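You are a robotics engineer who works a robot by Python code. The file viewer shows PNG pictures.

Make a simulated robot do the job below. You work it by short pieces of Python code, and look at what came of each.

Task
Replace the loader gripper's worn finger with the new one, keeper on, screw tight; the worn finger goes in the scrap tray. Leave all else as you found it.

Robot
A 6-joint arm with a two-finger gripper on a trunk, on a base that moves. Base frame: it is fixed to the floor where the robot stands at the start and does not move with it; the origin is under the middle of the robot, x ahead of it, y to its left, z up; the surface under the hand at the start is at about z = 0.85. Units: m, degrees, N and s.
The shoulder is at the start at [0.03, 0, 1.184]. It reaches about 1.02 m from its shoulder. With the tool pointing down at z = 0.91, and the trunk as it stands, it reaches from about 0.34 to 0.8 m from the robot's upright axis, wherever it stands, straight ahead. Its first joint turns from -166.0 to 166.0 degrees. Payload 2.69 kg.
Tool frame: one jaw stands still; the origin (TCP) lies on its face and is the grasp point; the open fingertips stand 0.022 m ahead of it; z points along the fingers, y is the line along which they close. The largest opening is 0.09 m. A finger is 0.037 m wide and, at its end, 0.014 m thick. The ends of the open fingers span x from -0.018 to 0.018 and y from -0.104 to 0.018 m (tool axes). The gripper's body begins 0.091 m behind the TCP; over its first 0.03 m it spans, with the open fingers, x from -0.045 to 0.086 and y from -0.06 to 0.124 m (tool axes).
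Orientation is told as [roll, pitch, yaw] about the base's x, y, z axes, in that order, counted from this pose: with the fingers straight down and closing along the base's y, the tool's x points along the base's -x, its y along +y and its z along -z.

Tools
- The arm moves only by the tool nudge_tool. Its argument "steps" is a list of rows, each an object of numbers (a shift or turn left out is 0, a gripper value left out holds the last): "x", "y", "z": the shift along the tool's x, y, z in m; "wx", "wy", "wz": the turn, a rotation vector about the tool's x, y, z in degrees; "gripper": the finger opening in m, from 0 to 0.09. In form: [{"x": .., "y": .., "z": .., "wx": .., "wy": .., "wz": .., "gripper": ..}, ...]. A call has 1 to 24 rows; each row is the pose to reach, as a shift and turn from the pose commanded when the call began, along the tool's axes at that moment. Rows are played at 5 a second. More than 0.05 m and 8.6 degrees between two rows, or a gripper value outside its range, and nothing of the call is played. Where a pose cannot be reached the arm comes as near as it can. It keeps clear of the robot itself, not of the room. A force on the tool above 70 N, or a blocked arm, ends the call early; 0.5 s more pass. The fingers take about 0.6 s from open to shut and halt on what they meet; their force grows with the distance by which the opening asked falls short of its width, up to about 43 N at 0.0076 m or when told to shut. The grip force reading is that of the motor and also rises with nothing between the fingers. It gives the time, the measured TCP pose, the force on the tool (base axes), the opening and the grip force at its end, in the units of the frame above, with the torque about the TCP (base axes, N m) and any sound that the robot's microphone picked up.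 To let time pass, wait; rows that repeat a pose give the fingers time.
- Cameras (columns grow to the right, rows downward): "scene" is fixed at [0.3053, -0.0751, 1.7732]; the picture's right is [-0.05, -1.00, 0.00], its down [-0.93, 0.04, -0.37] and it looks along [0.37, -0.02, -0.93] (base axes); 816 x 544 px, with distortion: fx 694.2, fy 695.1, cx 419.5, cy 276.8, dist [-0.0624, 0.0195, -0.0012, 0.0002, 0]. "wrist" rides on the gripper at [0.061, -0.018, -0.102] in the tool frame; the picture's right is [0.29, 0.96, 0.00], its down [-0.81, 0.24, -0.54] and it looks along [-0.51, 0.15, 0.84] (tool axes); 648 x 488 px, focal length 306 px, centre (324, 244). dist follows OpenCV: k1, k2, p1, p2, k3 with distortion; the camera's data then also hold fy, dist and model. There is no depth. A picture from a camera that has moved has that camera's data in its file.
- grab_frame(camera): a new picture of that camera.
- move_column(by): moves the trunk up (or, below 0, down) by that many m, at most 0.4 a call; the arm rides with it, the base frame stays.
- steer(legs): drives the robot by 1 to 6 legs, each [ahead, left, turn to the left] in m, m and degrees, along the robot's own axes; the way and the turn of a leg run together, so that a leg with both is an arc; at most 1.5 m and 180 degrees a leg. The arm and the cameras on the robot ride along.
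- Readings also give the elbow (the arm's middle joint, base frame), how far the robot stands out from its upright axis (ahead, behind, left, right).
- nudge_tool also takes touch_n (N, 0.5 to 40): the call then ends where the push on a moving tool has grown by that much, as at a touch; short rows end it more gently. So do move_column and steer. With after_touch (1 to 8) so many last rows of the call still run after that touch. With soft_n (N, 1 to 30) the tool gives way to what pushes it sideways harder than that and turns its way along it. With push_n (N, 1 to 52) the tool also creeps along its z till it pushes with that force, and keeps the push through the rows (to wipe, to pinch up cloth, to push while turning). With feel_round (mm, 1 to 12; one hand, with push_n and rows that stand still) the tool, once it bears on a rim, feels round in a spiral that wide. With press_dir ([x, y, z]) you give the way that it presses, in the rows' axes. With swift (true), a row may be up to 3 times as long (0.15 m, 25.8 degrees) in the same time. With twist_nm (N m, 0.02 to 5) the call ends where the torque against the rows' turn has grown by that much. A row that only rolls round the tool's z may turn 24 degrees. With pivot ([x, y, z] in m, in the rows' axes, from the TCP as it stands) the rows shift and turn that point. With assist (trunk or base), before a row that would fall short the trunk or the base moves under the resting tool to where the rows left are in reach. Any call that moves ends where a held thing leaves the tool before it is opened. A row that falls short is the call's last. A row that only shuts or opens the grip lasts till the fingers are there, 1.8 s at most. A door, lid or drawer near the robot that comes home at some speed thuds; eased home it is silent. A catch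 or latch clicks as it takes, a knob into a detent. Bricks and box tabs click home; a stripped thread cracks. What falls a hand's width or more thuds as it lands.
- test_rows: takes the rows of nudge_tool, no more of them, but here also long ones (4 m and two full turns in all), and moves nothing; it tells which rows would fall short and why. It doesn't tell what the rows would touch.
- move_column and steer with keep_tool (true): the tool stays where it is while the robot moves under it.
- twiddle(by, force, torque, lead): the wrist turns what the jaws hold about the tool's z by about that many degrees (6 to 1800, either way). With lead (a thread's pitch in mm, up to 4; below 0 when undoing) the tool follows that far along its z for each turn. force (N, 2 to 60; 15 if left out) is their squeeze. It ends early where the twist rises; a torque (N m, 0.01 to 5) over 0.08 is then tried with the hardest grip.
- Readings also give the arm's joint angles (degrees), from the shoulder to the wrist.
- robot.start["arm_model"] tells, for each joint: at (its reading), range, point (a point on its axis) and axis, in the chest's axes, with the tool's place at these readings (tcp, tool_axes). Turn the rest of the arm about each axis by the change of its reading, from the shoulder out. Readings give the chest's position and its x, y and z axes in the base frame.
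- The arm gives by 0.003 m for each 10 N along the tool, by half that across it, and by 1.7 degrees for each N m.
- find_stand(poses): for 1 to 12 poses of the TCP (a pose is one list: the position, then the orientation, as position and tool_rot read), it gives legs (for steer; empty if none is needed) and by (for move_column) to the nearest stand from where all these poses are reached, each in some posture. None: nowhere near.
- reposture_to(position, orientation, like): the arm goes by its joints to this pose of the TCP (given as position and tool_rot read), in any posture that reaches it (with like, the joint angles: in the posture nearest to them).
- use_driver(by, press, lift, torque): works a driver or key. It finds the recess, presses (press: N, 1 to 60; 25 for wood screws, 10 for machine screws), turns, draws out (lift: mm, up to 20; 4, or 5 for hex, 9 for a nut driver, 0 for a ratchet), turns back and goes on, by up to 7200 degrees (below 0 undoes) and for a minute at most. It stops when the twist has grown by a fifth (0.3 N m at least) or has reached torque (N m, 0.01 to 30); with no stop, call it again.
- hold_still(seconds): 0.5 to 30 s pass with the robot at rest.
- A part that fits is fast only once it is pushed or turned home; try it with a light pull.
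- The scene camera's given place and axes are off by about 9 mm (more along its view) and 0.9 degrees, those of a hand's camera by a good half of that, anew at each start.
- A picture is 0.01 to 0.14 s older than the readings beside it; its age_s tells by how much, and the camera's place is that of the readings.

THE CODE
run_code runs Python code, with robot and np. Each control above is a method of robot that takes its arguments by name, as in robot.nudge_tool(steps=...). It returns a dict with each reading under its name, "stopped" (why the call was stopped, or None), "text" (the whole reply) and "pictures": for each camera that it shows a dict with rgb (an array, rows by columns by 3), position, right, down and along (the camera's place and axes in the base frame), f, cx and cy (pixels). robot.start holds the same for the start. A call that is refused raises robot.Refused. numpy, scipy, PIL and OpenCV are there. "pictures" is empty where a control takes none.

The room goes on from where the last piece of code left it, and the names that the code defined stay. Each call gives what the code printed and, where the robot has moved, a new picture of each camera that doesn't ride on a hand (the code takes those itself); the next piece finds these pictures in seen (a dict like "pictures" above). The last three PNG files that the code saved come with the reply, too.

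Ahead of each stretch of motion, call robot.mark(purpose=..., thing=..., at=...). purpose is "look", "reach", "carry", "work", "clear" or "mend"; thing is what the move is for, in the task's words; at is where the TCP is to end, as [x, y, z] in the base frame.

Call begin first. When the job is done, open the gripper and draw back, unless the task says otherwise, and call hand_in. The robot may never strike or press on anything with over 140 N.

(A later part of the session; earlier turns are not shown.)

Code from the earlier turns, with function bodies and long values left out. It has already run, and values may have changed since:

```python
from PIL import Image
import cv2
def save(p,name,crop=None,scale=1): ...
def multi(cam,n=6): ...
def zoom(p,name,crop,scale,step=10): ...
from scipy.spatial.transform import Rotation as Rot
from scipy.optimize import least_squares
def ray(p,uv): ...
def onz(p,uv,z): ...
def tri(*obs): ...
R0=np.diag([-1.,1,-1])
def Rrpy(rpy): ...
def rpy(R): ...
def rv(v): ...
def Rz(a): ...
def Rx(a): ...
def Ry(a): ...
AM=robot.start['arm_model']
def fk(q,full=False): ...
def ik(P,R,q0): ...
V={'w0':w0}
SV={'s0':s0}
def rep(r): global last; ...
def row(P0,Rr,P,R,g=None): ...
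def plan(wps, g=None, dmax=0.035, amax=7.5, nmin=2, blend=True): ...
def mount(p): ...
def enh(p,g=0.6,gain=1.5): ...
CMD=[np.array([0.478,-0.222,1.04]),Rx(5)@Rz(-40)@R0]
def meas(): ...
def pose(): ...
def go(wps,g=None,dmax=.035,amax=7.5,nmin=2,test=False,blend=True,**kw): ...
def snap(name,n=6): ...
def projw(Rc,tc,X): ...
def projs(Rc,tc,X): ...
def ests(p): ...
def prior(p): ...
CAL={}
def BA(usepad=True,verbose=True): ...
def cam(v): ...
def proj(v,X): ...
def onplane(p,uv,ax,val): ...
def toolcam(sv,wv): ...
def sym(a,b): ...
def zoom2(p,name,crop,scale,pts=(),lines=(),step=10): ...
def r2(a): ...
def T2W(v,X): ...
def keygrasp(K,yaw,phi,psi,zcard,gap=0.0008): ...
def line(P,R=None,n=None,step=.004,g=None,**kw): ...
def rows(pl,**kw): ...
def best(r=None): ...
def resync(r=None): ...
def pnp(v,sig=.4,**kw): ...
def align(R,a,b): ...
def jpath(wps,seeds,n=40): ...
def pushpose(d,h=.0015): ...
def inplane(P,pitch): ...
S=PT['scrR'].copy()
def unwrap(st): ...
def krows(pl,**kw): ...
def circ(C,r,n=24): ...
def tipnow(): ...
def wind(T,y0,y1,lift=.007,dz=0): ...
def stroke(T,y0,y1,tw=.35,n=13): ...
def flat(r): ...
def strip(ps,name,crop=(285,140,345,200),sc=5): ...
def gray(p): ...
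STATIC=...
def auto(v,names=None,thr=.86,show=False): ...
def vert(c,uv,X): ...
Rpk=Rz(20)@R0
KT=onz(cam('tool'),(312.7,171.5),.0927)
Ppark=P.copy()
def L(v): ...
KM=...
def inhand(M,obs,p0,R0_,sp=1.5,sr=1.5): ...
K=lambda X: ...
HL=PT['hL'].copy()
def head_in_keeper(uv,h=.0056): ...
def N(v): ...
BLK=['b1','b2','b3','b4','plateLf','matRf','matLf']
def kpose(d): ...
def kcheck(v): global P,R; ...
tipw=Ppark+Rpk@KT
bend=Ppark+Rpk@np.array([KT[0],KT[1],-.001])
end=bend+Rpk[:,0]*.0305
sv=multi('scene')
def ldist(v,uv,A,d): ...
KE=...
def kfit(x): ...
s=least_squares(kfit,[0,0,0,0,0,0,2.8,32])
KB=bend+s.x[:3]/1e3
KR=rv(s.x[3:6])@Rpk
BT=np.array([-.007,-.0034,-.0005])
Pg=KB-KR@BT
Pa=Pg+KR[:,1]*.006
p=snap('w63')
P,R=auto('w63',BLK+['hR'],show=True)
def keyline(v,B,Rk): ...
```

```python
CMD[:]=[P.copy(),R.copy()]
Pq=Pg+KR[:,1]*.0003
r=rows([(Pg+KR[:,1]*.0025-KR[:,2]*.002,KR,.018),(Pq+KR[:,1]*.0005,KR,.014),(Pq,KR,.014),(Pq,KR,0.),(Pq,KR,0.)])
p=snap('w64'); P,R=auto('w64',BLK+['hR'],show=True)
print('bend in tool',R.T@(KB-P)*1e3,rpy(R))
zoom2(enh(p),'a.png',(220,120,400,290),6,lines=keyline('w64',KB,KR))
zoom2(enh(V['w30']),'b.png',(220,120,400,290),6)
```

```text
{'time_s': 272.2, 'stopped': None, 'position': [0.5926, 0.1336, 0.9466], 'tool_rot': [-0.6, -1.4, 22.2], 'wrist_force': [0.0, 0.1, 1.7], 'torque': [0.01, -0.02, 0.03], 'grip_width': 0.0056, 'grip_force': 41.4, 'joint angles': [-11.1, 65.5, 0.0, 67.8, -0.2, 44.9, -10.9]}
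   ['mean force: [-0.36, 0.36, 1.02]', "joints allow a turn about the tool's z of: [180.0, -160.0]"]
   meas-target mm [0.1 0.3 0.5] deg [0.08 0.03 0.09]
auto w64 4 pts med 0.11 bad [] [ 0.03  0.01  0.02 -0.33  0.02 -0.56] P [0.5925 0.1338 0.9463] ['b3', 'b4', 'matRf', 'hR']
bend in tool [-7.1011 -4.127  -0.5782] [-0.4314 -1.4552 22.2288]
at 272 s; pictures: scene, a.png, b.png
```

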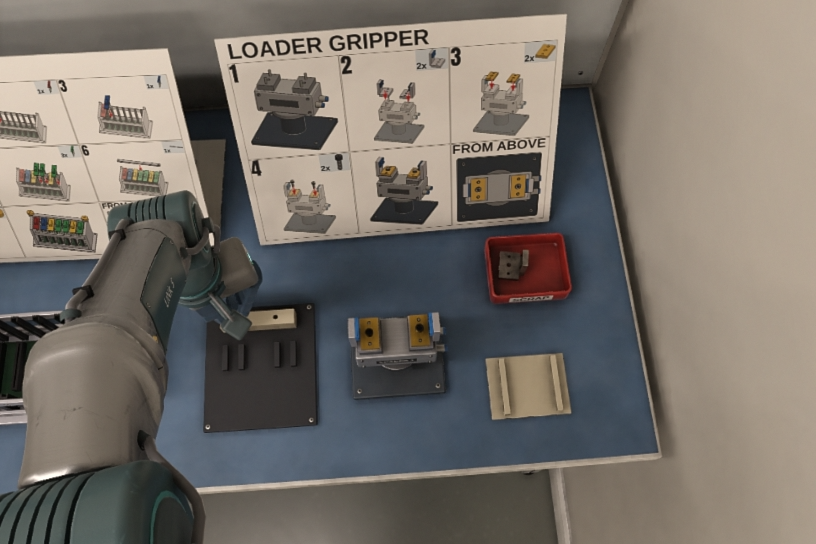

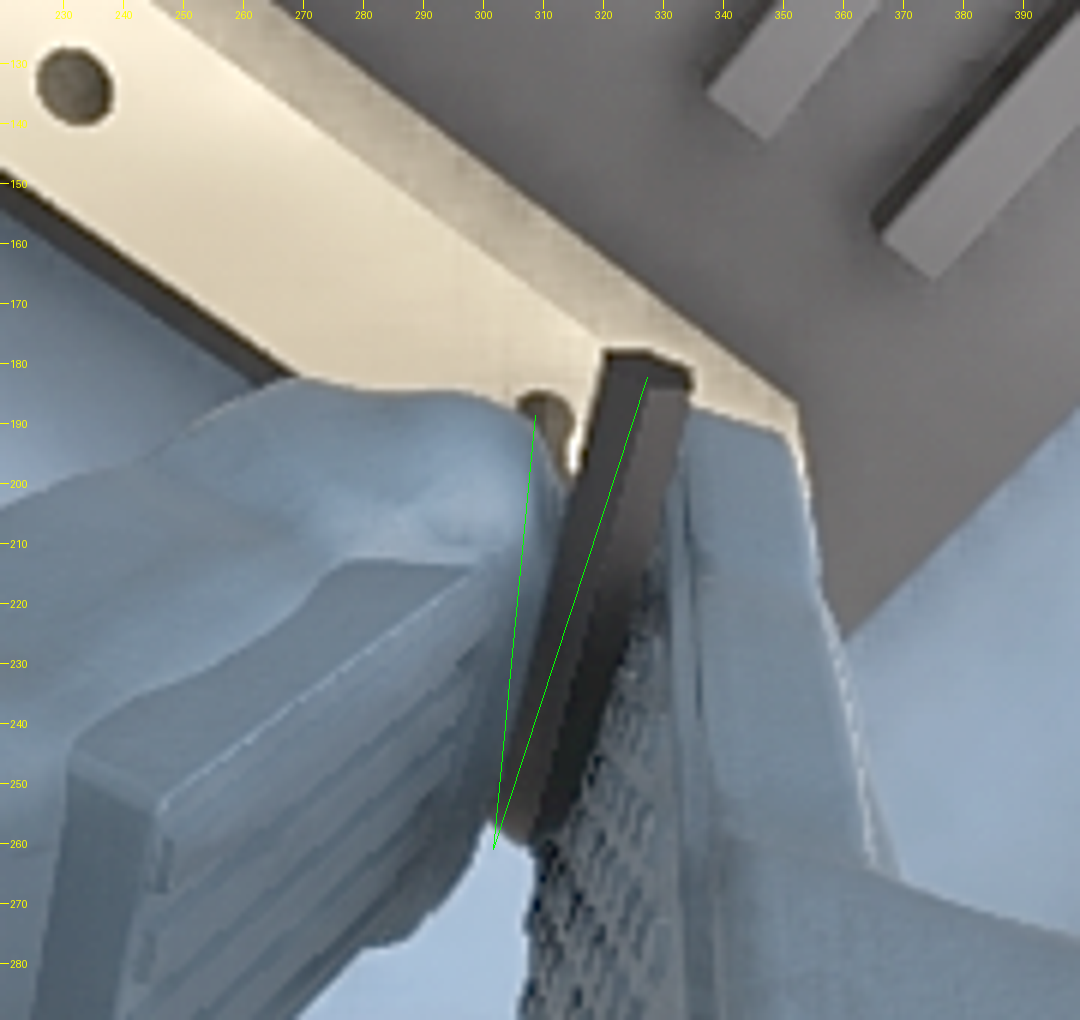

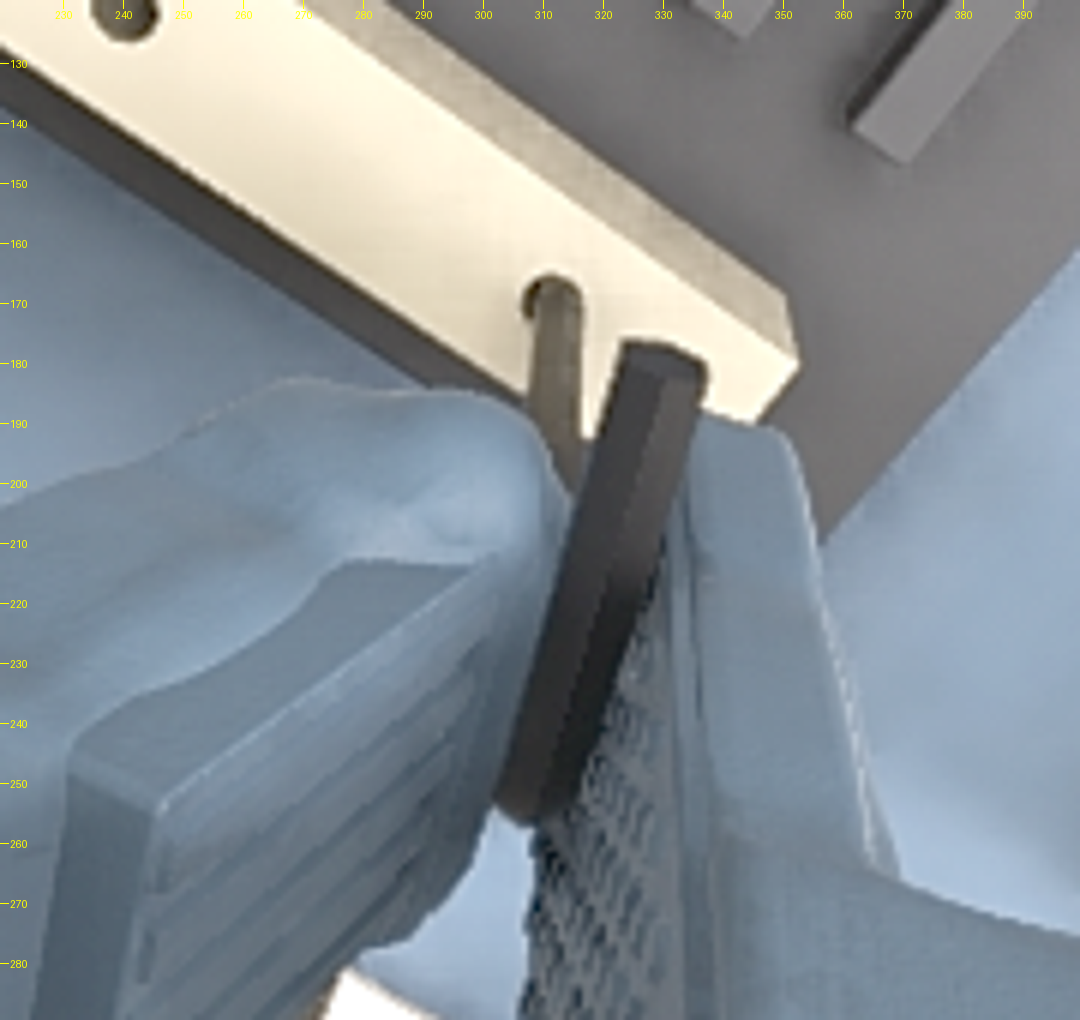

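```python
def ortho(v,C,half=.007,n=420,g=.45,gain=2.2):
    xs=np.linspace(-half,half,n); X,Y=np.meshgrid(xs,-xs)
    W=np.c_[C[0]+X.ravel(),C[1]+Y.ravel(),np.full(X.size,C[2])]; q=proj(v,W).astype(np.float32)
    return cv2.remap(enh(V[v],g,gain)['rgb'],q[:,0].reshape(n,n),q[:,1].reshape(n,n),cv2.INTER_CUBIC)
for v in ['w32','w33','w34','w35','w36']: print(v,V[v]['P'],rpy(V[v]['R']),v in CAL['T'])
ims=[ortho(v,S+[0,0,.004]) for v in ('w33','w34','w61','w62')]
Image.fromarray(np.vstack([np.hstack(ims[:2]),np.hstack(ims[2:])])).save('a.png')
```

```text
w32 [0.5954 0.14   0.987 ] [-0.  -0.2 20. ] False
w33 [ 0.5615 -0.103   1.0002] [ 10.3   0.  -89.3] True
w34 [ 0.5611 -0.1031  0.99  ] [ 10.9   0.1 -89.3] False
w35 [ 0.5612 -0.1029  0.9901] [ 10.5   0.1 -89.3] False
w36 [ 0.5621 -0.1037  0.997 ] [ 10.7   0.1 -89.3] False
at 272 s; pictures: a.png
```

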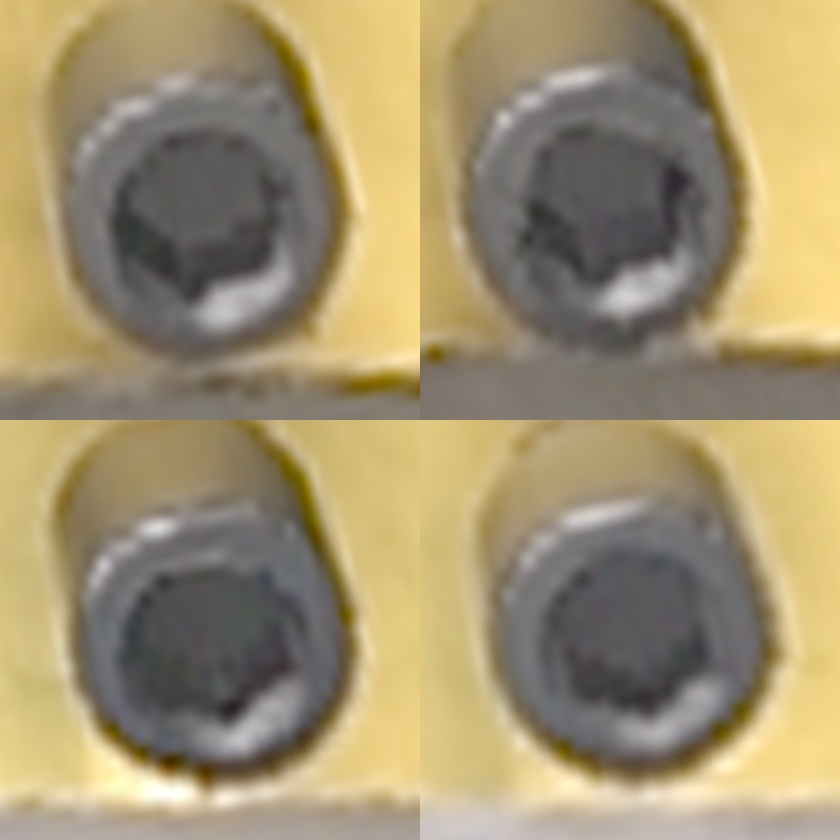

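```python
print(AM['range'])
CMD[:]=[P.copy(),R.copy()]
KT=np.array([-.0071,-.0034,.0923])
R1=Rz(155)@R0; T1=S+[0,0,.004+.008]; P1=T1-R1@KT
robot.mark(purpose='carry',thing='hex key',at=P1.tolist())
r=rows([(P-R[:,2]*z,R) for z in (.004,.011,.020,.032)])
p=snap('w65'); print(r['wrist_force'])
wps=[(P+[-.004,-.01,.15],Rz(55)@R0),(P1+[.01,.06,.05],Rz(125)@R0),(P1+[0,.004,.035],Rz(148)@R0),(P1,R1)]
go(wps,dmax=.035,amax=8.3,test=True)
for x in plan(wps,None,.035,8.3): print((x[0]+x[1]@KT).round(3),rpy(x[1]).round())
zoom2(enh(p),'a.png',(270,140,370,230),10,pts=[proj('tool',KT)[0]])
```

```text
[[-164.0, 164.0], [-84.0, 118.0], [0.0, 0.0], [2.0, 147.0], [-164.0, 164.0], [-115.0, 115.0], [-172.0, 172.0]]
{'time_s': 273.5, 'stopped': None, 'position': [0.591, 0.1336, 0.979], 'tool_rot': [-0.5, -1.5, 22.2], 'wrist_force': [-0.5, 0.9, -0.1], 'torque': [0.01, -0.01, 0.02], 'grip_width': 0.0056, 'grip_force': 41.0, 'joint angles': [-11.2, 62.1, 0.0, 69.3, -0.2, 46.9, -10.9]}
   ["joints allow a turn about the tool's z of: [180.0, -160.0]"]
   meas-target mm [ 0.  -0.8  0.9] deg [ 0.   -0.04  0.02]
[-0.5, 0.9, -0.1]
18 every row is in reach
[0.601 0.133 0.897] [-0. -1. 25.]
[0.6   0.132 0.923] [-0. -1. 32.]
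[0.599 0.13  0.951] [-0. -1. 40.]
[0.597 0.129 0.981] [-0. -0. 49.]
[0.594 0.121 1.003] [-0. -0. 57.]
[0.591 0.104 1.009] [ 0.  0. 65.]
[0.587 0.085 1.013] [ 0.  0. 73.]
[0.583 0.064 1.017] [ 0.  0. 81.]
[0.579 0.044 1.021] [ 0.  0. 89.]
[0.575 0.024 1.025] [ 0.  0. 97.]
[0.57  0.005 1.029] [  0.   0. 105.]
[ 0.566 -0.016  1.033] [  0.   0. 114.]
[ 0.562 -0.037  1.036] [  0.   0. 122.]
[ 0.557 -0.057  1.035] [  0.   0. 130.]
[ 0.553 -0.077  1.03 ] [  0.   0. 138.]
[ 0.548 -0.096  1.022] [  0.   0. 146.]
[ 0.546 -0.106  1.   ] [  0.   0. 153.]
[ 0.546 -0.107  0.988] [  0.   0. 155.]
at 273 s; pictures: scene, a.png
```

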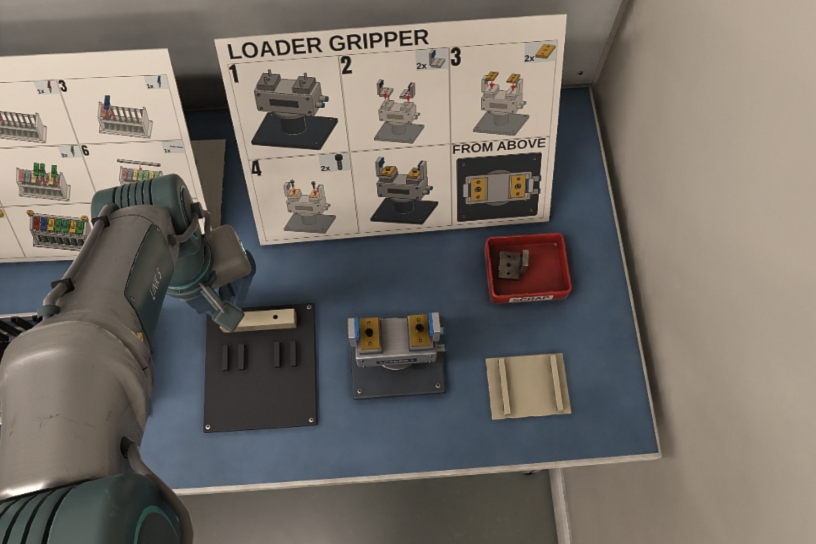

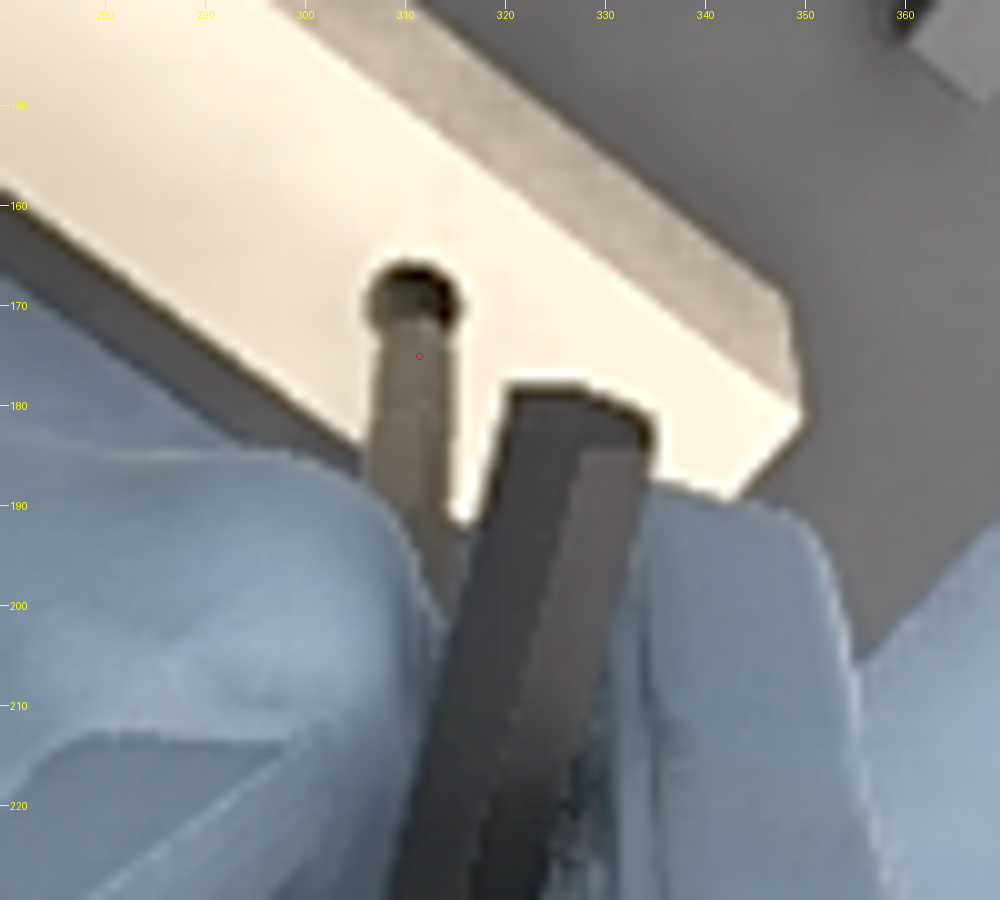

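```python
KT=onz(cam('tool'),(311.2,174.8),.0923); print(KT)
r=go(wps,dmax=.035,amax=8.3)
p=snap('w66')
ST2=[k for k in STATIC if not k.startswith(('nf','nu'))]; print(ST2)
P,R=auto('w66',ST2,show=True)
print('tip-S',(P+R@KT-S)*1e3,rpy(R))
save(enh(p),'a.png',scale=2)
zoom2(enh(p),'b.png',(270,130,360,210),11,pts=[proj('tool',KT)[0],proj('w66',S+[0,0,.004])[0]]+[proj('w66',L(KM[k]))[0] for k in 'abcdnf'])
```

```text
[-0.0069 -0.0036  0.0923]
{'time_s': 277.8, 'stopped': None, 'position': [0.5513, -0.114, 1.0818], 'tool_rot': [0.3, 0.1, 155.1], 'wrist_force': [0.1, 0.8, 0.2], 'torque': [0.01, 0.04, 0.04], 'grip_width': 0.0056, 'grip_force': 41.6, 'joint angles': [10.0, 48.2, 0.0, 80.2, -0.4, 51.4, -164.7]}
   ["joints allow a turn about the tool's z of: [330.0, 0.0]"]
   meas-cmd mm [ 0.1 -0.9  1. ] deg [-0.31  0.04  0.1 ]
['c1', 'c2', 'c3', 'c4', 'plateR', 'plateL', 'plateRf', 'plateLf', 'matR', 'matL', 'matRf', 'matLf', 'hL', 'hR', 'b1', 'b2', 'b3', 'b4', 'kLa', 'kLc', 'kLd', 'pLn', 'pLf', 'kRa', 'kRb', 'kRc', 'kRd', 'pRn', 'pRf', 'r1a', 'r1b', 'r1c', 'r1d']
auto w66 16 pts med 0.17 bad [] [ 0.02  0.04 -0.19 -0.11 -1.44 -0.2 ] P [ 0.5516 -0.1149  1.0819] ['c1', 'c2', 'c3', 'c4', 'plateLf', 'matRf', 'hL', 'hR', 'b1', 'b3', 'b4', 'kLd', 'r1a', 'r1b', 'r1c', 'r1d']
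tip-S [ 0.4703 -2.1611 13.1656] [  0.3233   0.0572 154.9118]
at 278 s; pictures: scene, a.png, b.png
```

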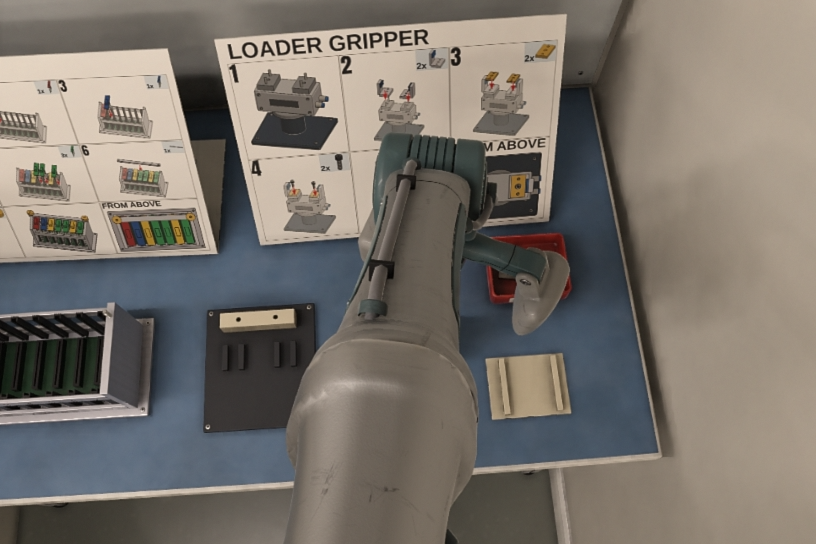

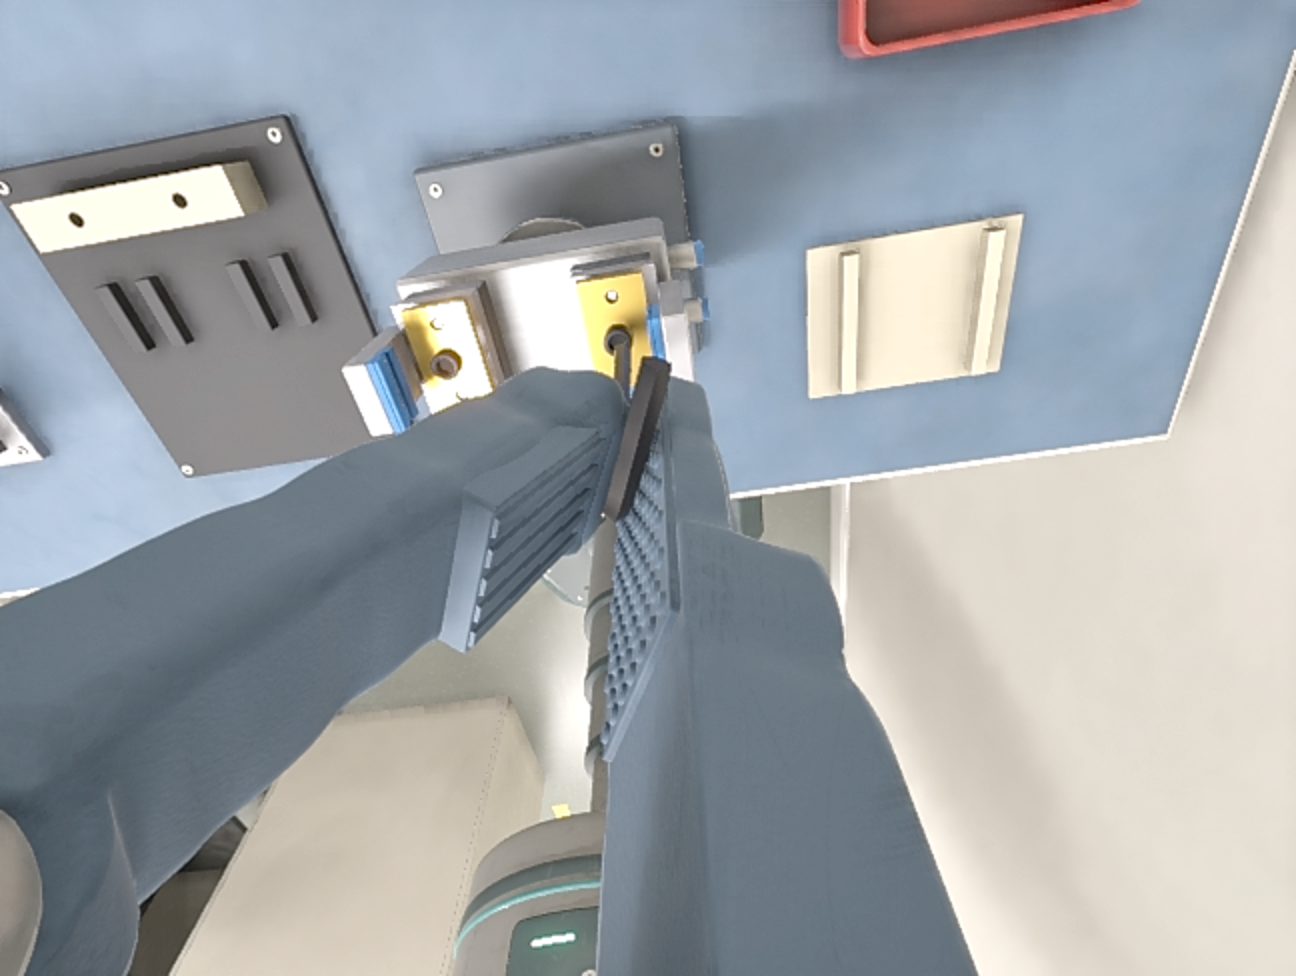

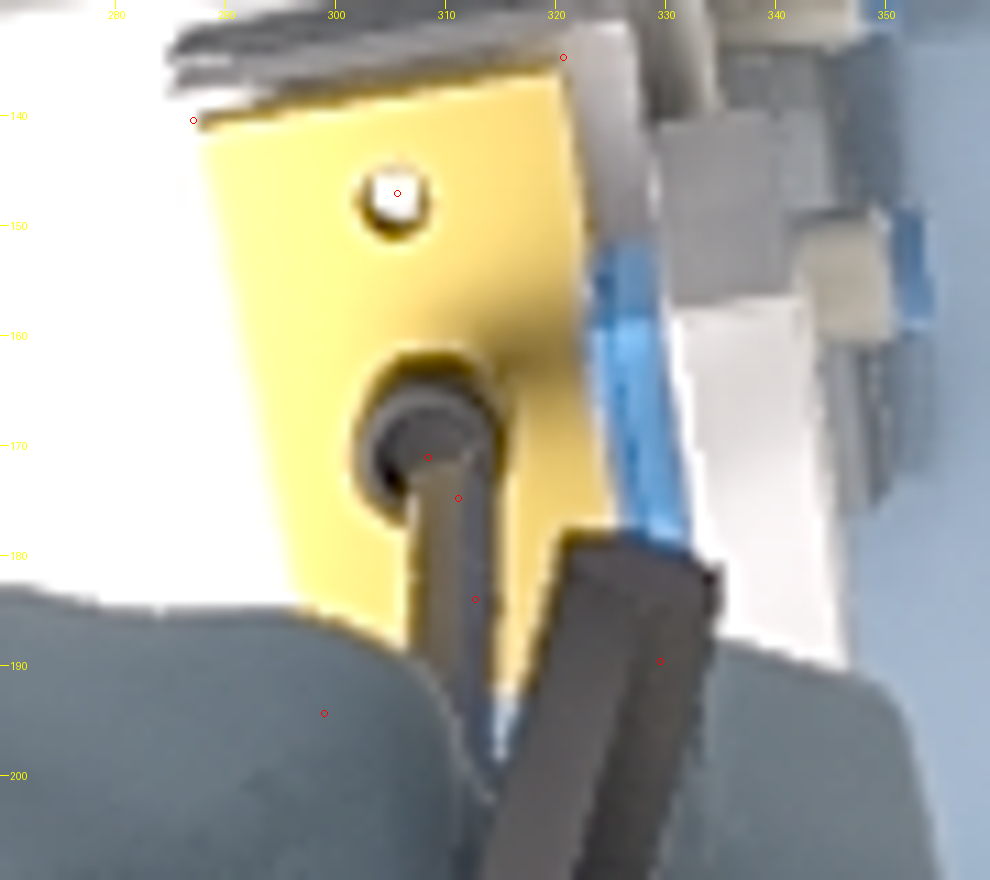

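```python
CMD[:]=[P.copy(),R.copy()]
robot.mark(purpose='work',thing='screw',at=(S-R1@KT).tolist())
r=krows([(S+[0,0,.009],155),(S+[0,0,.0065],155),(S+[0,0,.0065],155)])
def tcheck(v,h=.004,f='b.png'):
    global P,R
    p=snap(v); P,R=auto(v,ST2)
    print('vision tip-S',((P+R@KT-S)*1e3).round(2),rpy(R).round(2))
    zoom2(enh(p),f,(270,130,360,210),11,pts=[proj('tool',KT)[0],proj(v,S+[0,0,h])[0]]+[proj(v,L(KM[k]))[0] for k in 'abcdnf'])
    return p
p=tcheck('w67')
```

```text
{'time_s': 279.1, 'stopped': None, 'position': [0.5517, -0.1112, 1.0745], 'tool_rot': [-0.1, -0.2, 154.8], 'wrist_force': [0.4, -0.2, -0.6], 'torque': [0.02, 0.0, 0.02], 'grip_width': 0.0056, 'grip_force': 41.2, 'joint angles': [9.9, 48.8, 0.0, 80.2, 0.4, 50.8, -165.0]}
   ["joints allow a turn about the tool's z of: [330.0, 0.0]"]
   tip-S mm [1.6 2.7 5.7] rpy [ -0.1  -0.2 154.8]
auto w67 17 pts med 0.19 bad [] [ 0.08  0.01 -0.   -0.37 -0.79  0.12] P [ 0.5524 -0.1116  1.0745] 
vision tip-S [1.19 2.01 5.79] [ -0.19  -0.24 154.82]
at 279 s; pictures: scene, b.png
```

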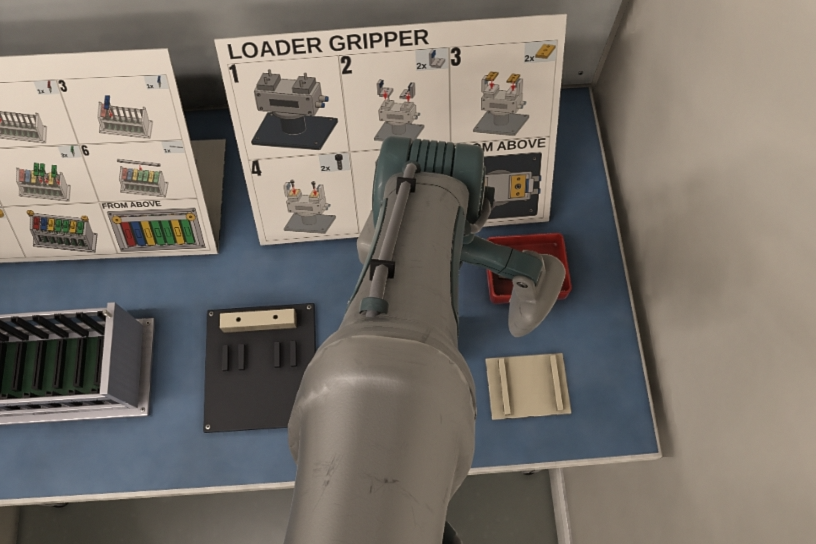

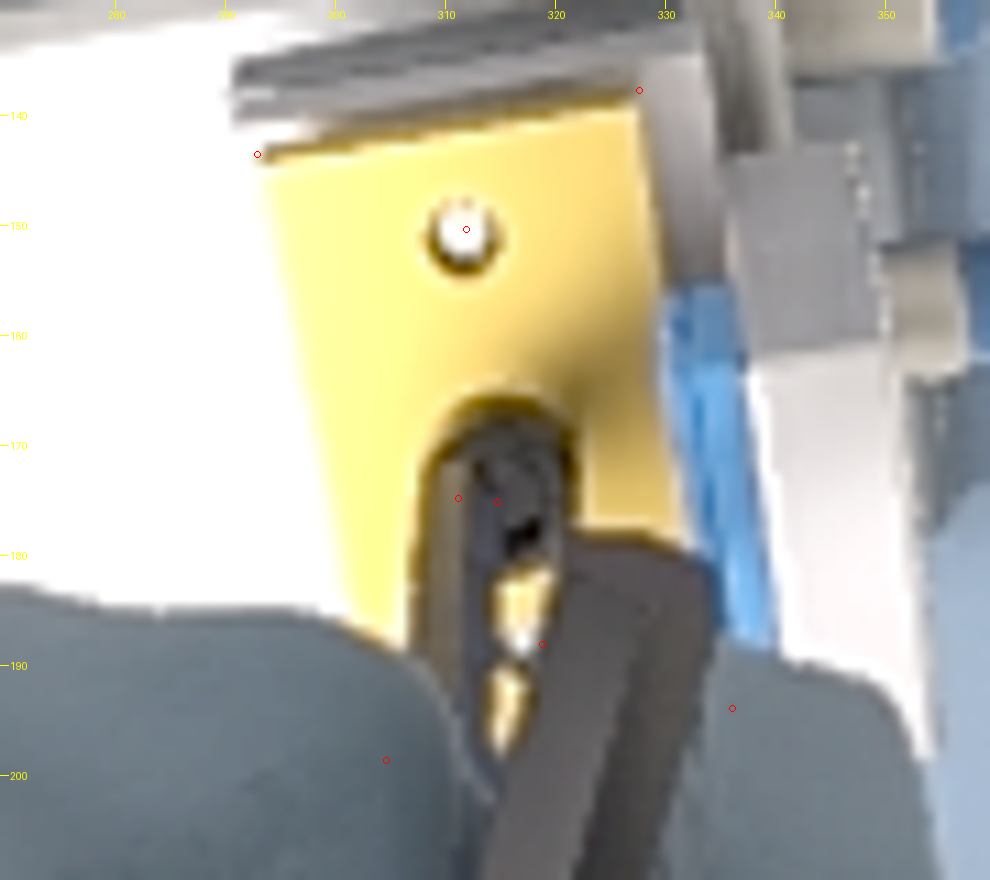

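```python
Rc=Rot.from_matrix(np.array([R,R,R1])).mean().as_matrix()
CMD[:]=[S+np.array([.9,1.7,5.9])/1e3-Rc@KT,Rc]
r=krows([(S+[0,0,.0058],155),(S+[0,0,.0052],155),(S+[0,0,.004],155),(S+[0,0,.003],154),(S+[0,0,.002],153),(S+[0,0,.001],152)],touch_n=4)
print(flat(r)); p=tcheck('w68')
```

```text
{'time_s': 281.0, 'stopped': "stopped in row 6: the force on the tool changed by as much as was asked; the commanded pose now lies on the row's line, as far along as the tool got", 'position': [0.5506, -0.1112, 1.0709], 'tool_rot': [0.1, 0.4, 153.1], 'wrist_force': [1.1, -1.2, -2.2], 'torque': [-0.07, -0.1, 0.03], 'grip_width': 0.0056, 'grip_force': 41.6, 'joint angles': [9.9, 48.6, 0.0, 81.0, -0.3, 49.8, -162.8]}
   ["joints allow a turn about the tool's z of: [330.0, -10.0]", "stopped in row 6: the force on the tool changed by as much as was asked; the commanded pose now lies on the row's line, as far along as the tool got"]
   tip-S mm [1.2 1.7 2.1] rpy [  0.1   0.4 153.1]
[ 1.0148 -0.7623]
auto w68 17 pts med 0.18 bad [] [-0.    0.14 -0.06 -0.64 -1.56  1.46] P [ 0.5508 -0.1128  1.0724] 
vision tip-S [0.36 0.13 3.56] [  0.16   0.32 153.08]
at 281 s; pictures: scene, b.png
```

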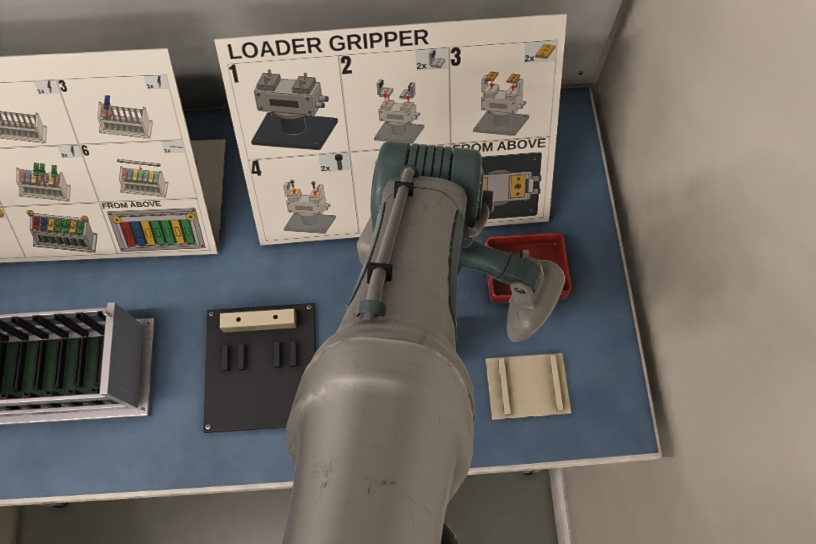

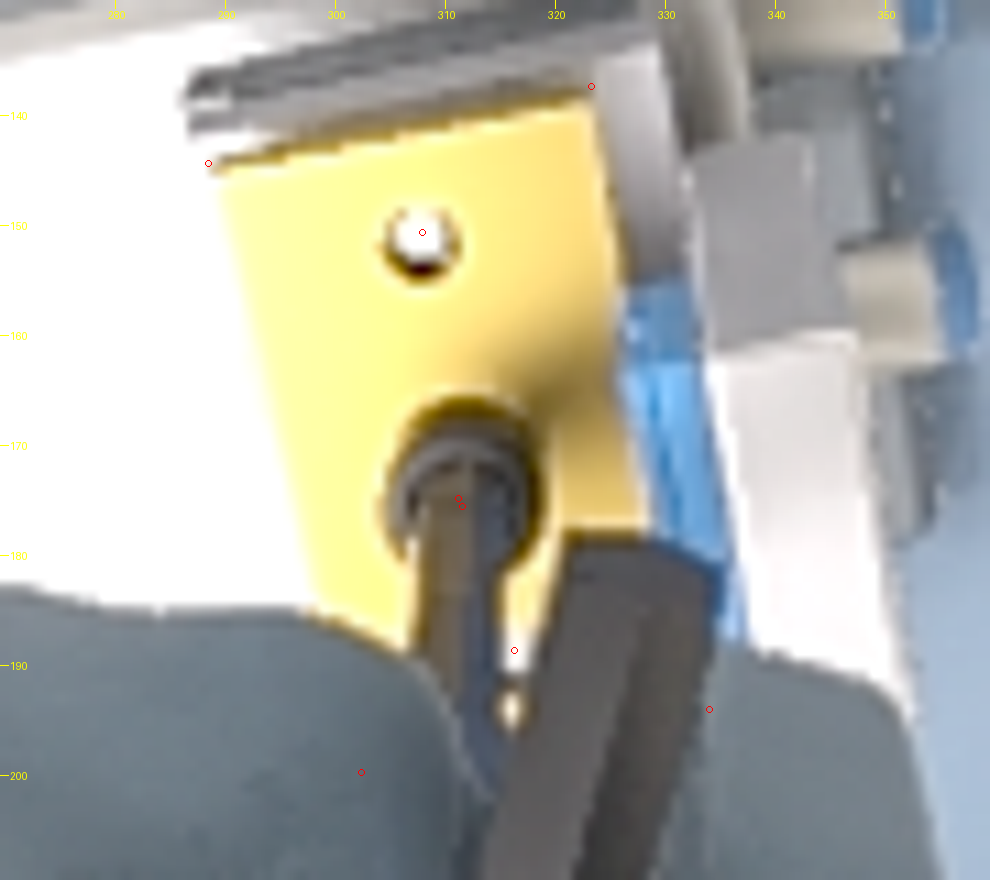

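```python
CMD[:]=[P+[.0003,.0003,0],R.copy()]
T=S+[0,0,.003]
r=krows([(T,y) for y in np.arange(149,88,-7.5)],push_n=6,twist_nm=.3)
print(flat(r)); p=tcheck('w69')
```

```text
{'time_s': 283.5, 'stopped': None, 'position': [0.5427, -0.1128, 1.0689], 'tool_rot': [-0.2, -0.4, 88.9], 'wrist_force': [1.5, 1.6, 5.0], 'torque': [0.09, -0.1, -0.02], 'grip_width': 0.0056, 'grip_force': 41.1, 'joint angles': [10.3, 48.0, 0.0, 82.8, 0.5, 48.9, -99.6]}
   ["joints allow a turn about the tool's z of: [270.0, -70.0]"]
   tip-S mm [0.9 1.1 0.3] rpy [-0.1 -0.4 88.9]
[1.0215 0.8265]
auto w69 5 pts med 0.49 bad [] [-0.01  0.04  0.08 -1.21 -0.35 -0.42] P [ 0.5419 -0.1137  1.0686] 
vision tip-S [-0.39  0.71 -0.12] [-0.09 -0.35 89.  ]
at 283 s; pictures: scene, b.png
```

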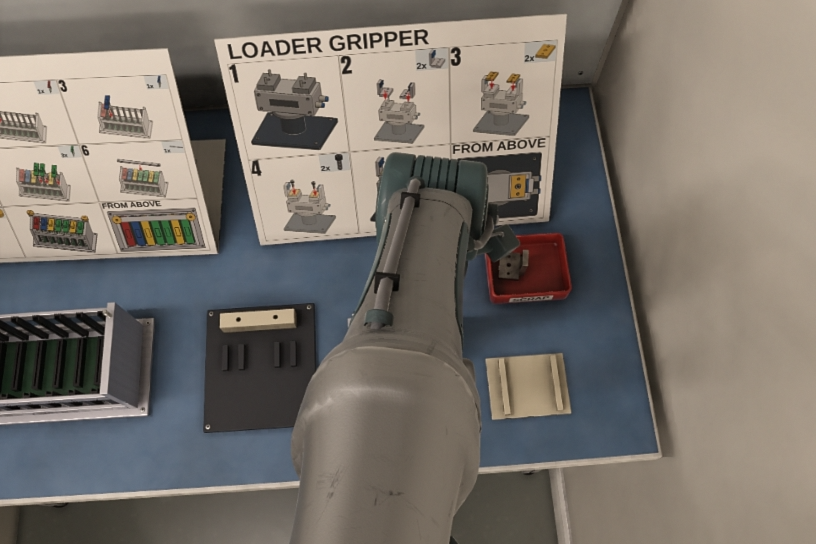

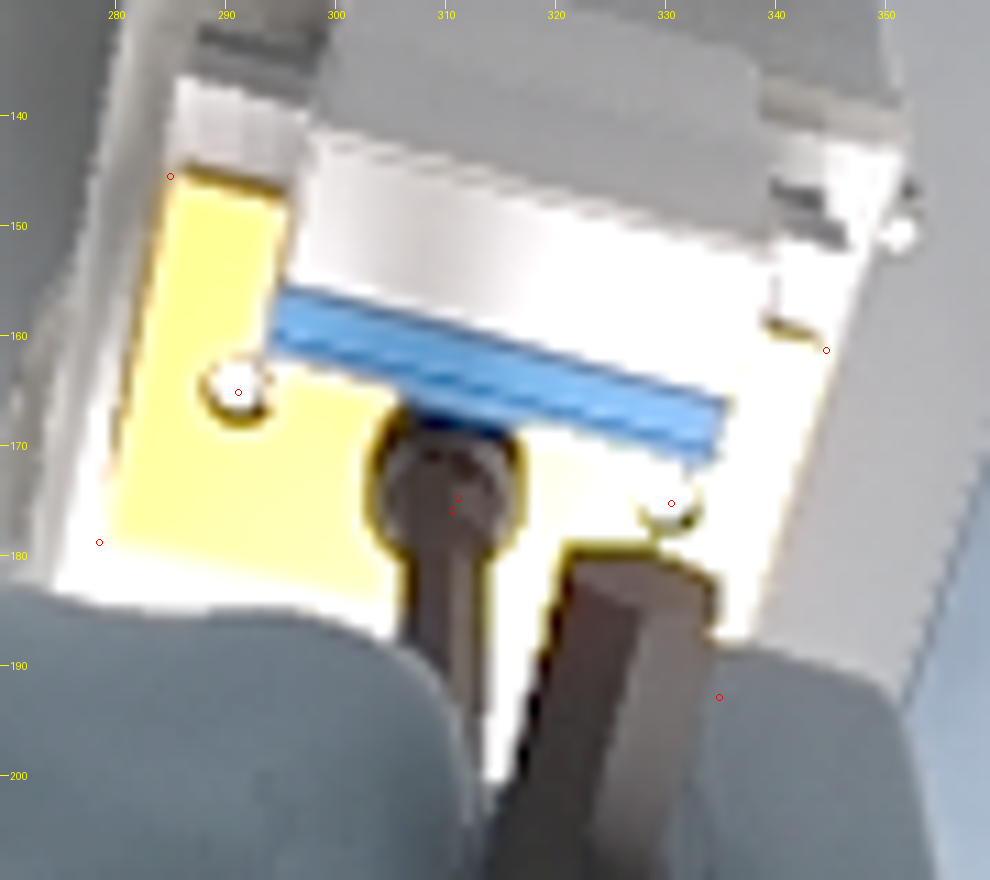

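```python
T=tipnow(); print((T-S)*1e3)
T=T+np.r_[flat(r)*.0002,0]
r=stroke(T,89,-157,tw=.3,n=11)
print(flat(r)); p=tcheck('w70',h=.003)
strip([V['w66'],V['w68'],V['w69'],V['w70']],'a.png',crop=(280,150,350,270),sc=4)
```

```text
[ 0.      0.     -1.2456]
{'time_s': 286.1, 'stopped': None, 'position': [0.5539, -0.1069, 1.0677], 'tool_rot': [-0.4, 0.5, -157.0], 'wrist_force': [1.5, 1.2, 4.4], 'torque': [0.04, -0.16, 0.03], 'grip_width': 0.0056, 'grip_force': 41.9, 'joint angles': [9.7, 49.4, 0.0, 80.2, 0.7, 50.1, 146.9]}
   ["joints allow a turn about the tool's z of: [20.0, -320.0]"]
   tip-S mm [ 0.6  1.7 -0.4] rpy [  -0.3    0.4 -156.9]
[1.9363 0.57  ]
auto w70 7 pts med 0.23 bad [] [-0.03  0.05 -0.02  0.2  -0.79  0.71] P [ 0.5545 -0.1075  1.0691] 
vision tip-S [0.77 0.82 0.3 ] [  -0.34    0.38 -156.95]
at 286 s; pictures: scene, b.png, a.png
```

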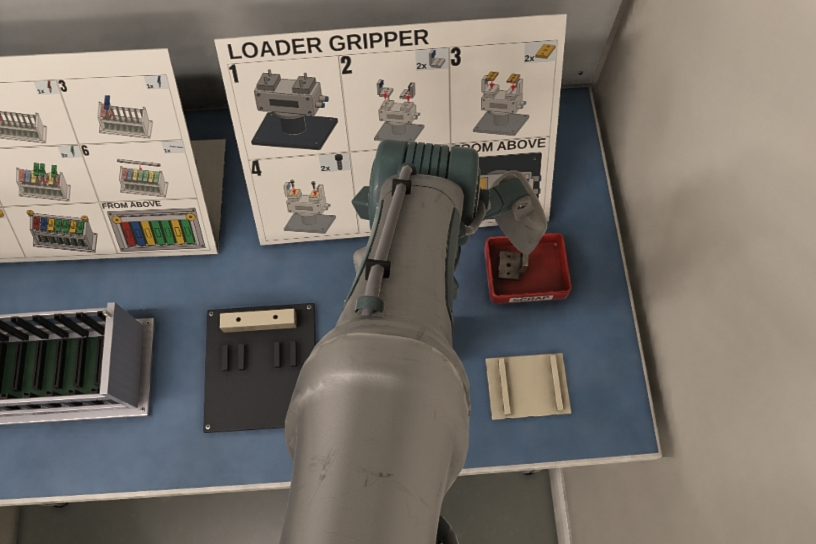

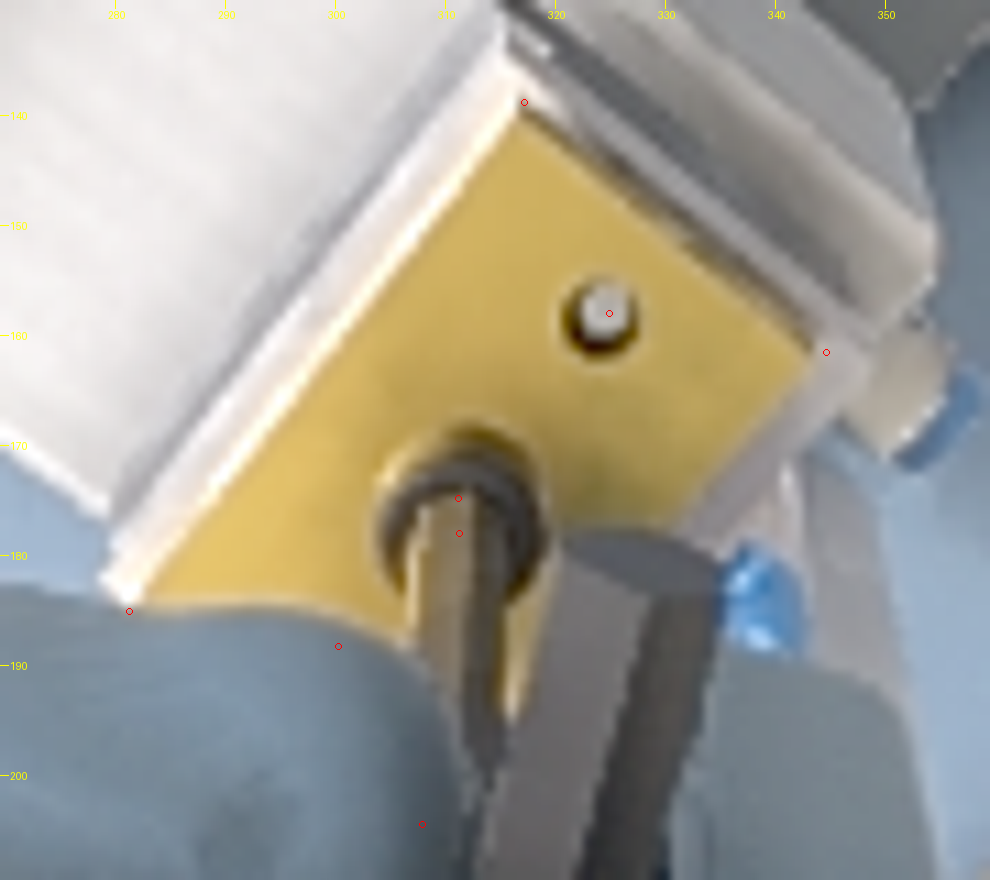

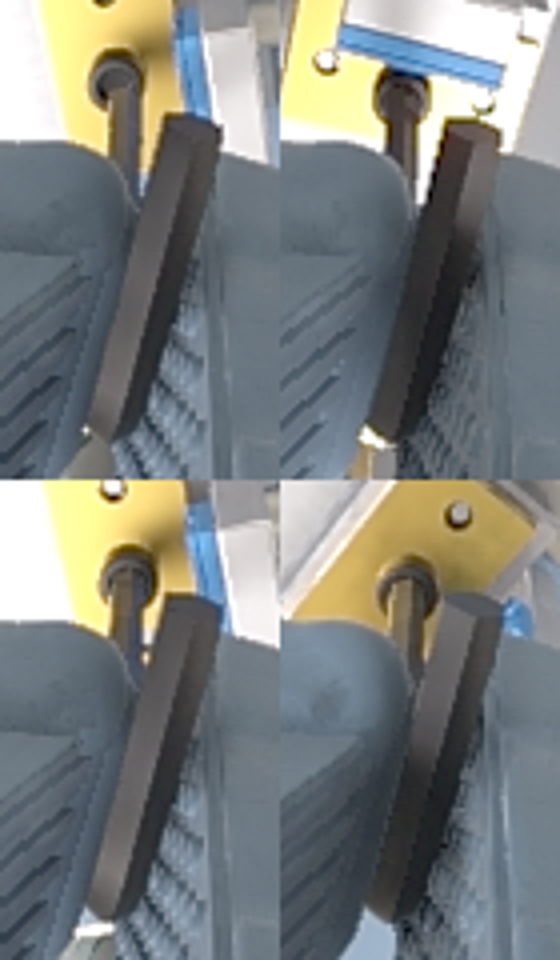

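```python
KT=np.array([-.0081,-.0035,.0923]); T=tipnow(); print((T-S)*1e3)
F=flat(r); T=T+np.r_[F*.0003,0]
def windup(T,y0,y1,lift=.008,end=.0068):
    ys=np.linspace(y0,y1,14)[1:]
    return krows([(T+[0,0,lift],y0+np.sign(y1-y0)*4)]*2+[(T+[0,0,lift],y) for y in ys]+[(T+[0,0,end],y1)],swift=True)
r=windup(T,-157,147)
p=tcheck('w71',h=.003); print('cmd tip',(tipnow()-S)*1e3)
```

```text
[-0.8102 -0.4071 -1.9289]
{'time_s': 289.6, 'stopped': None, 'position': [0.5486, -0.1164, 1.0727], 'tool_rot': [-0.1, -0.5, 146.9], 'wrist_force': [0.1, -0.3, -0.8], 'torque': [-0.04, 0.0, -0.03], 'grip_width': 0.0056, 'grip_force': 41.4, 'joint angles': [10.2, 48.8, 0.0, 80.5, 0.3, 50.7, -157.3]}
   ["joints allow a turn about the tool's z of: [330.0, -10.0]"]
   tip-S mm [-1.9 -0.4  3.3] rpy [ -0.1  -0.4 146.9]
auto w71 19 pts med 0.17 bad [] [-0.01  0.05 -0.03  0.11 -0.25  0.75] P [ 0.5498 -0.1154  1.0727] 
vision tip-S [-1.89 -0.71  4.06] [ -0.02  -0.43 146.87]
cmd tip [-0.2185 -0.23    4.8711]
at 290 s; pictures: scene, b.png
```

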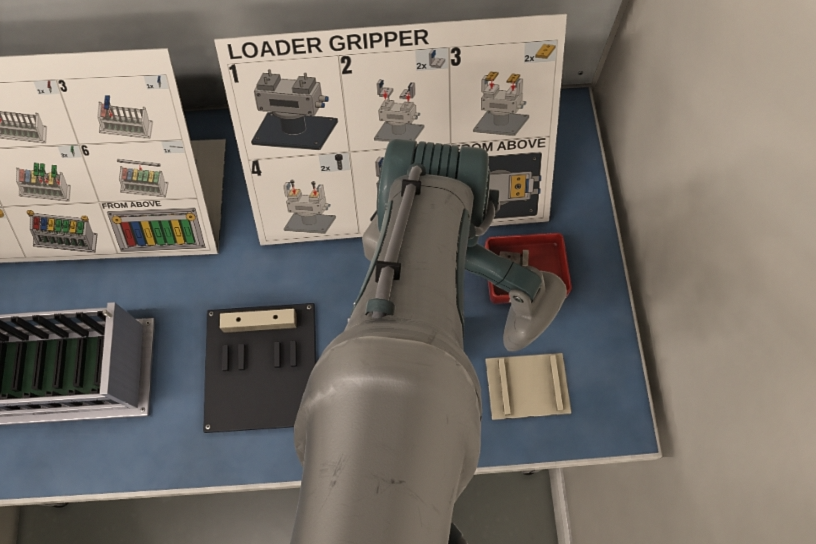

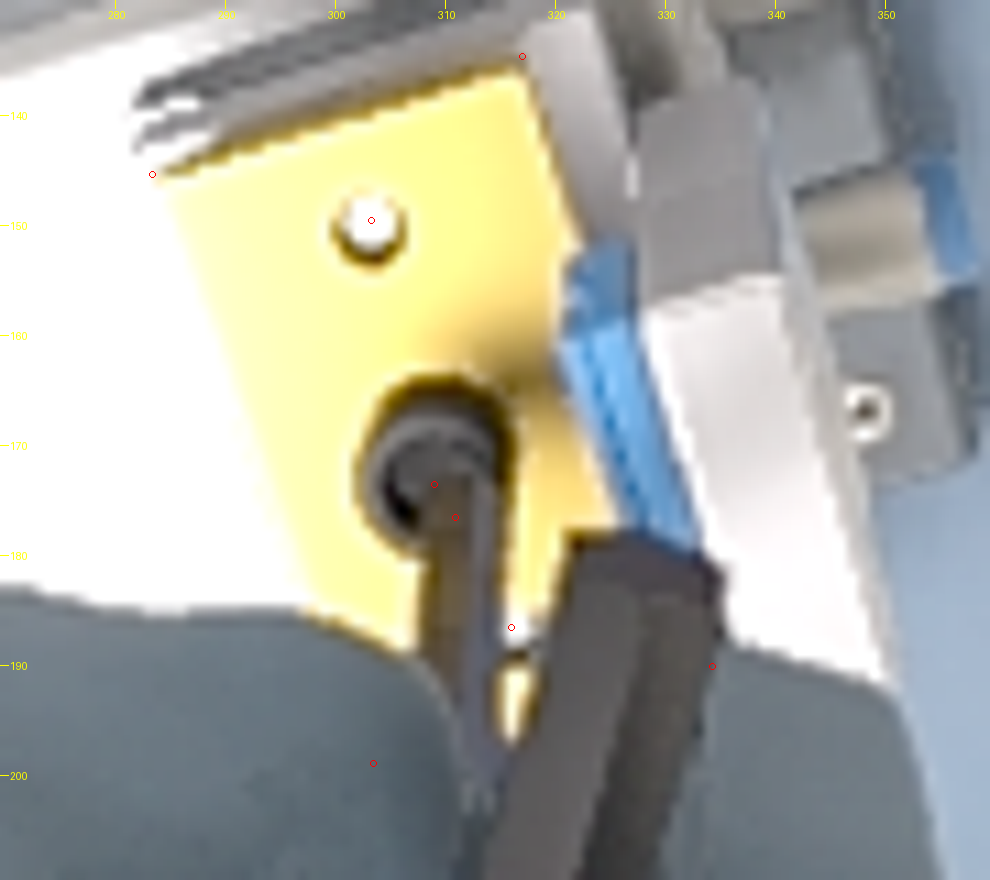

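```python
KT=onz(cam('tool'),(311.9,175.8),.0923); print(KT)
def blendcmd(w=.75):
    Tv=P+R@KT; Tc=tipnow(); Rc=Rot.from_matrix(np.array([R,CMD[1],CMD[1]])).mean().as_matrix()
    CMD[:]=[w*Tv+(1-w)*Tc-Rc@KT,Rc]; print('vision',(Tv-S)*1e3,'cmd',(Tc-S)*1e3)
blendcmd()
r=krows([(S+[0,0,z/1e3],y) for z,y in ((4.4,147),(3.6,147),(2,146),(.5,145),(-1,143),(-1.8,141))])
print(flat(r)); p=tcheck('w72',h=.003)
```

```text
[-0.0074 -0.003   0.0923]
vision [-1.5951 -1.4572  4.0506] cmd [ 0.0753 -0.9782  4.8711]
{'time_s': 291.3, 'stopped': None, 'position': [0.5498, -0.1141, 1.0684], 'tool_rot': [0.0, 0.3, 141.3], 'wrist_force': [0.0, -0.5, 5.2], 'torque': [0.05, 0.03, -0.01], 'grip_width': 0.0056, 'grip_force': 41.6, 'joint angles': [10.1, 49.1, 0.0, 80.8, 0.0, 49.8, -151.3]}
   ["joints allow a turn about the tool's z of: [320.0, -20.0]"]
   tip-S mm [ 0.4 -0.2 -0.1] rpy [ -0.    0.3 141.3]
[-0.0942 -0.0027]
auto w72 16 pts med 0.25 bad [] [ 0.09  0.07 -0.02 -0.11 -0.39  0.23] P [ 0.5501 -0.1144  1.0689] 
vision tip-S [ 0.2  -0.5   0.12] [ -0.03   0.16 141.27]
at 291 s; pictures: scene, b.png
```

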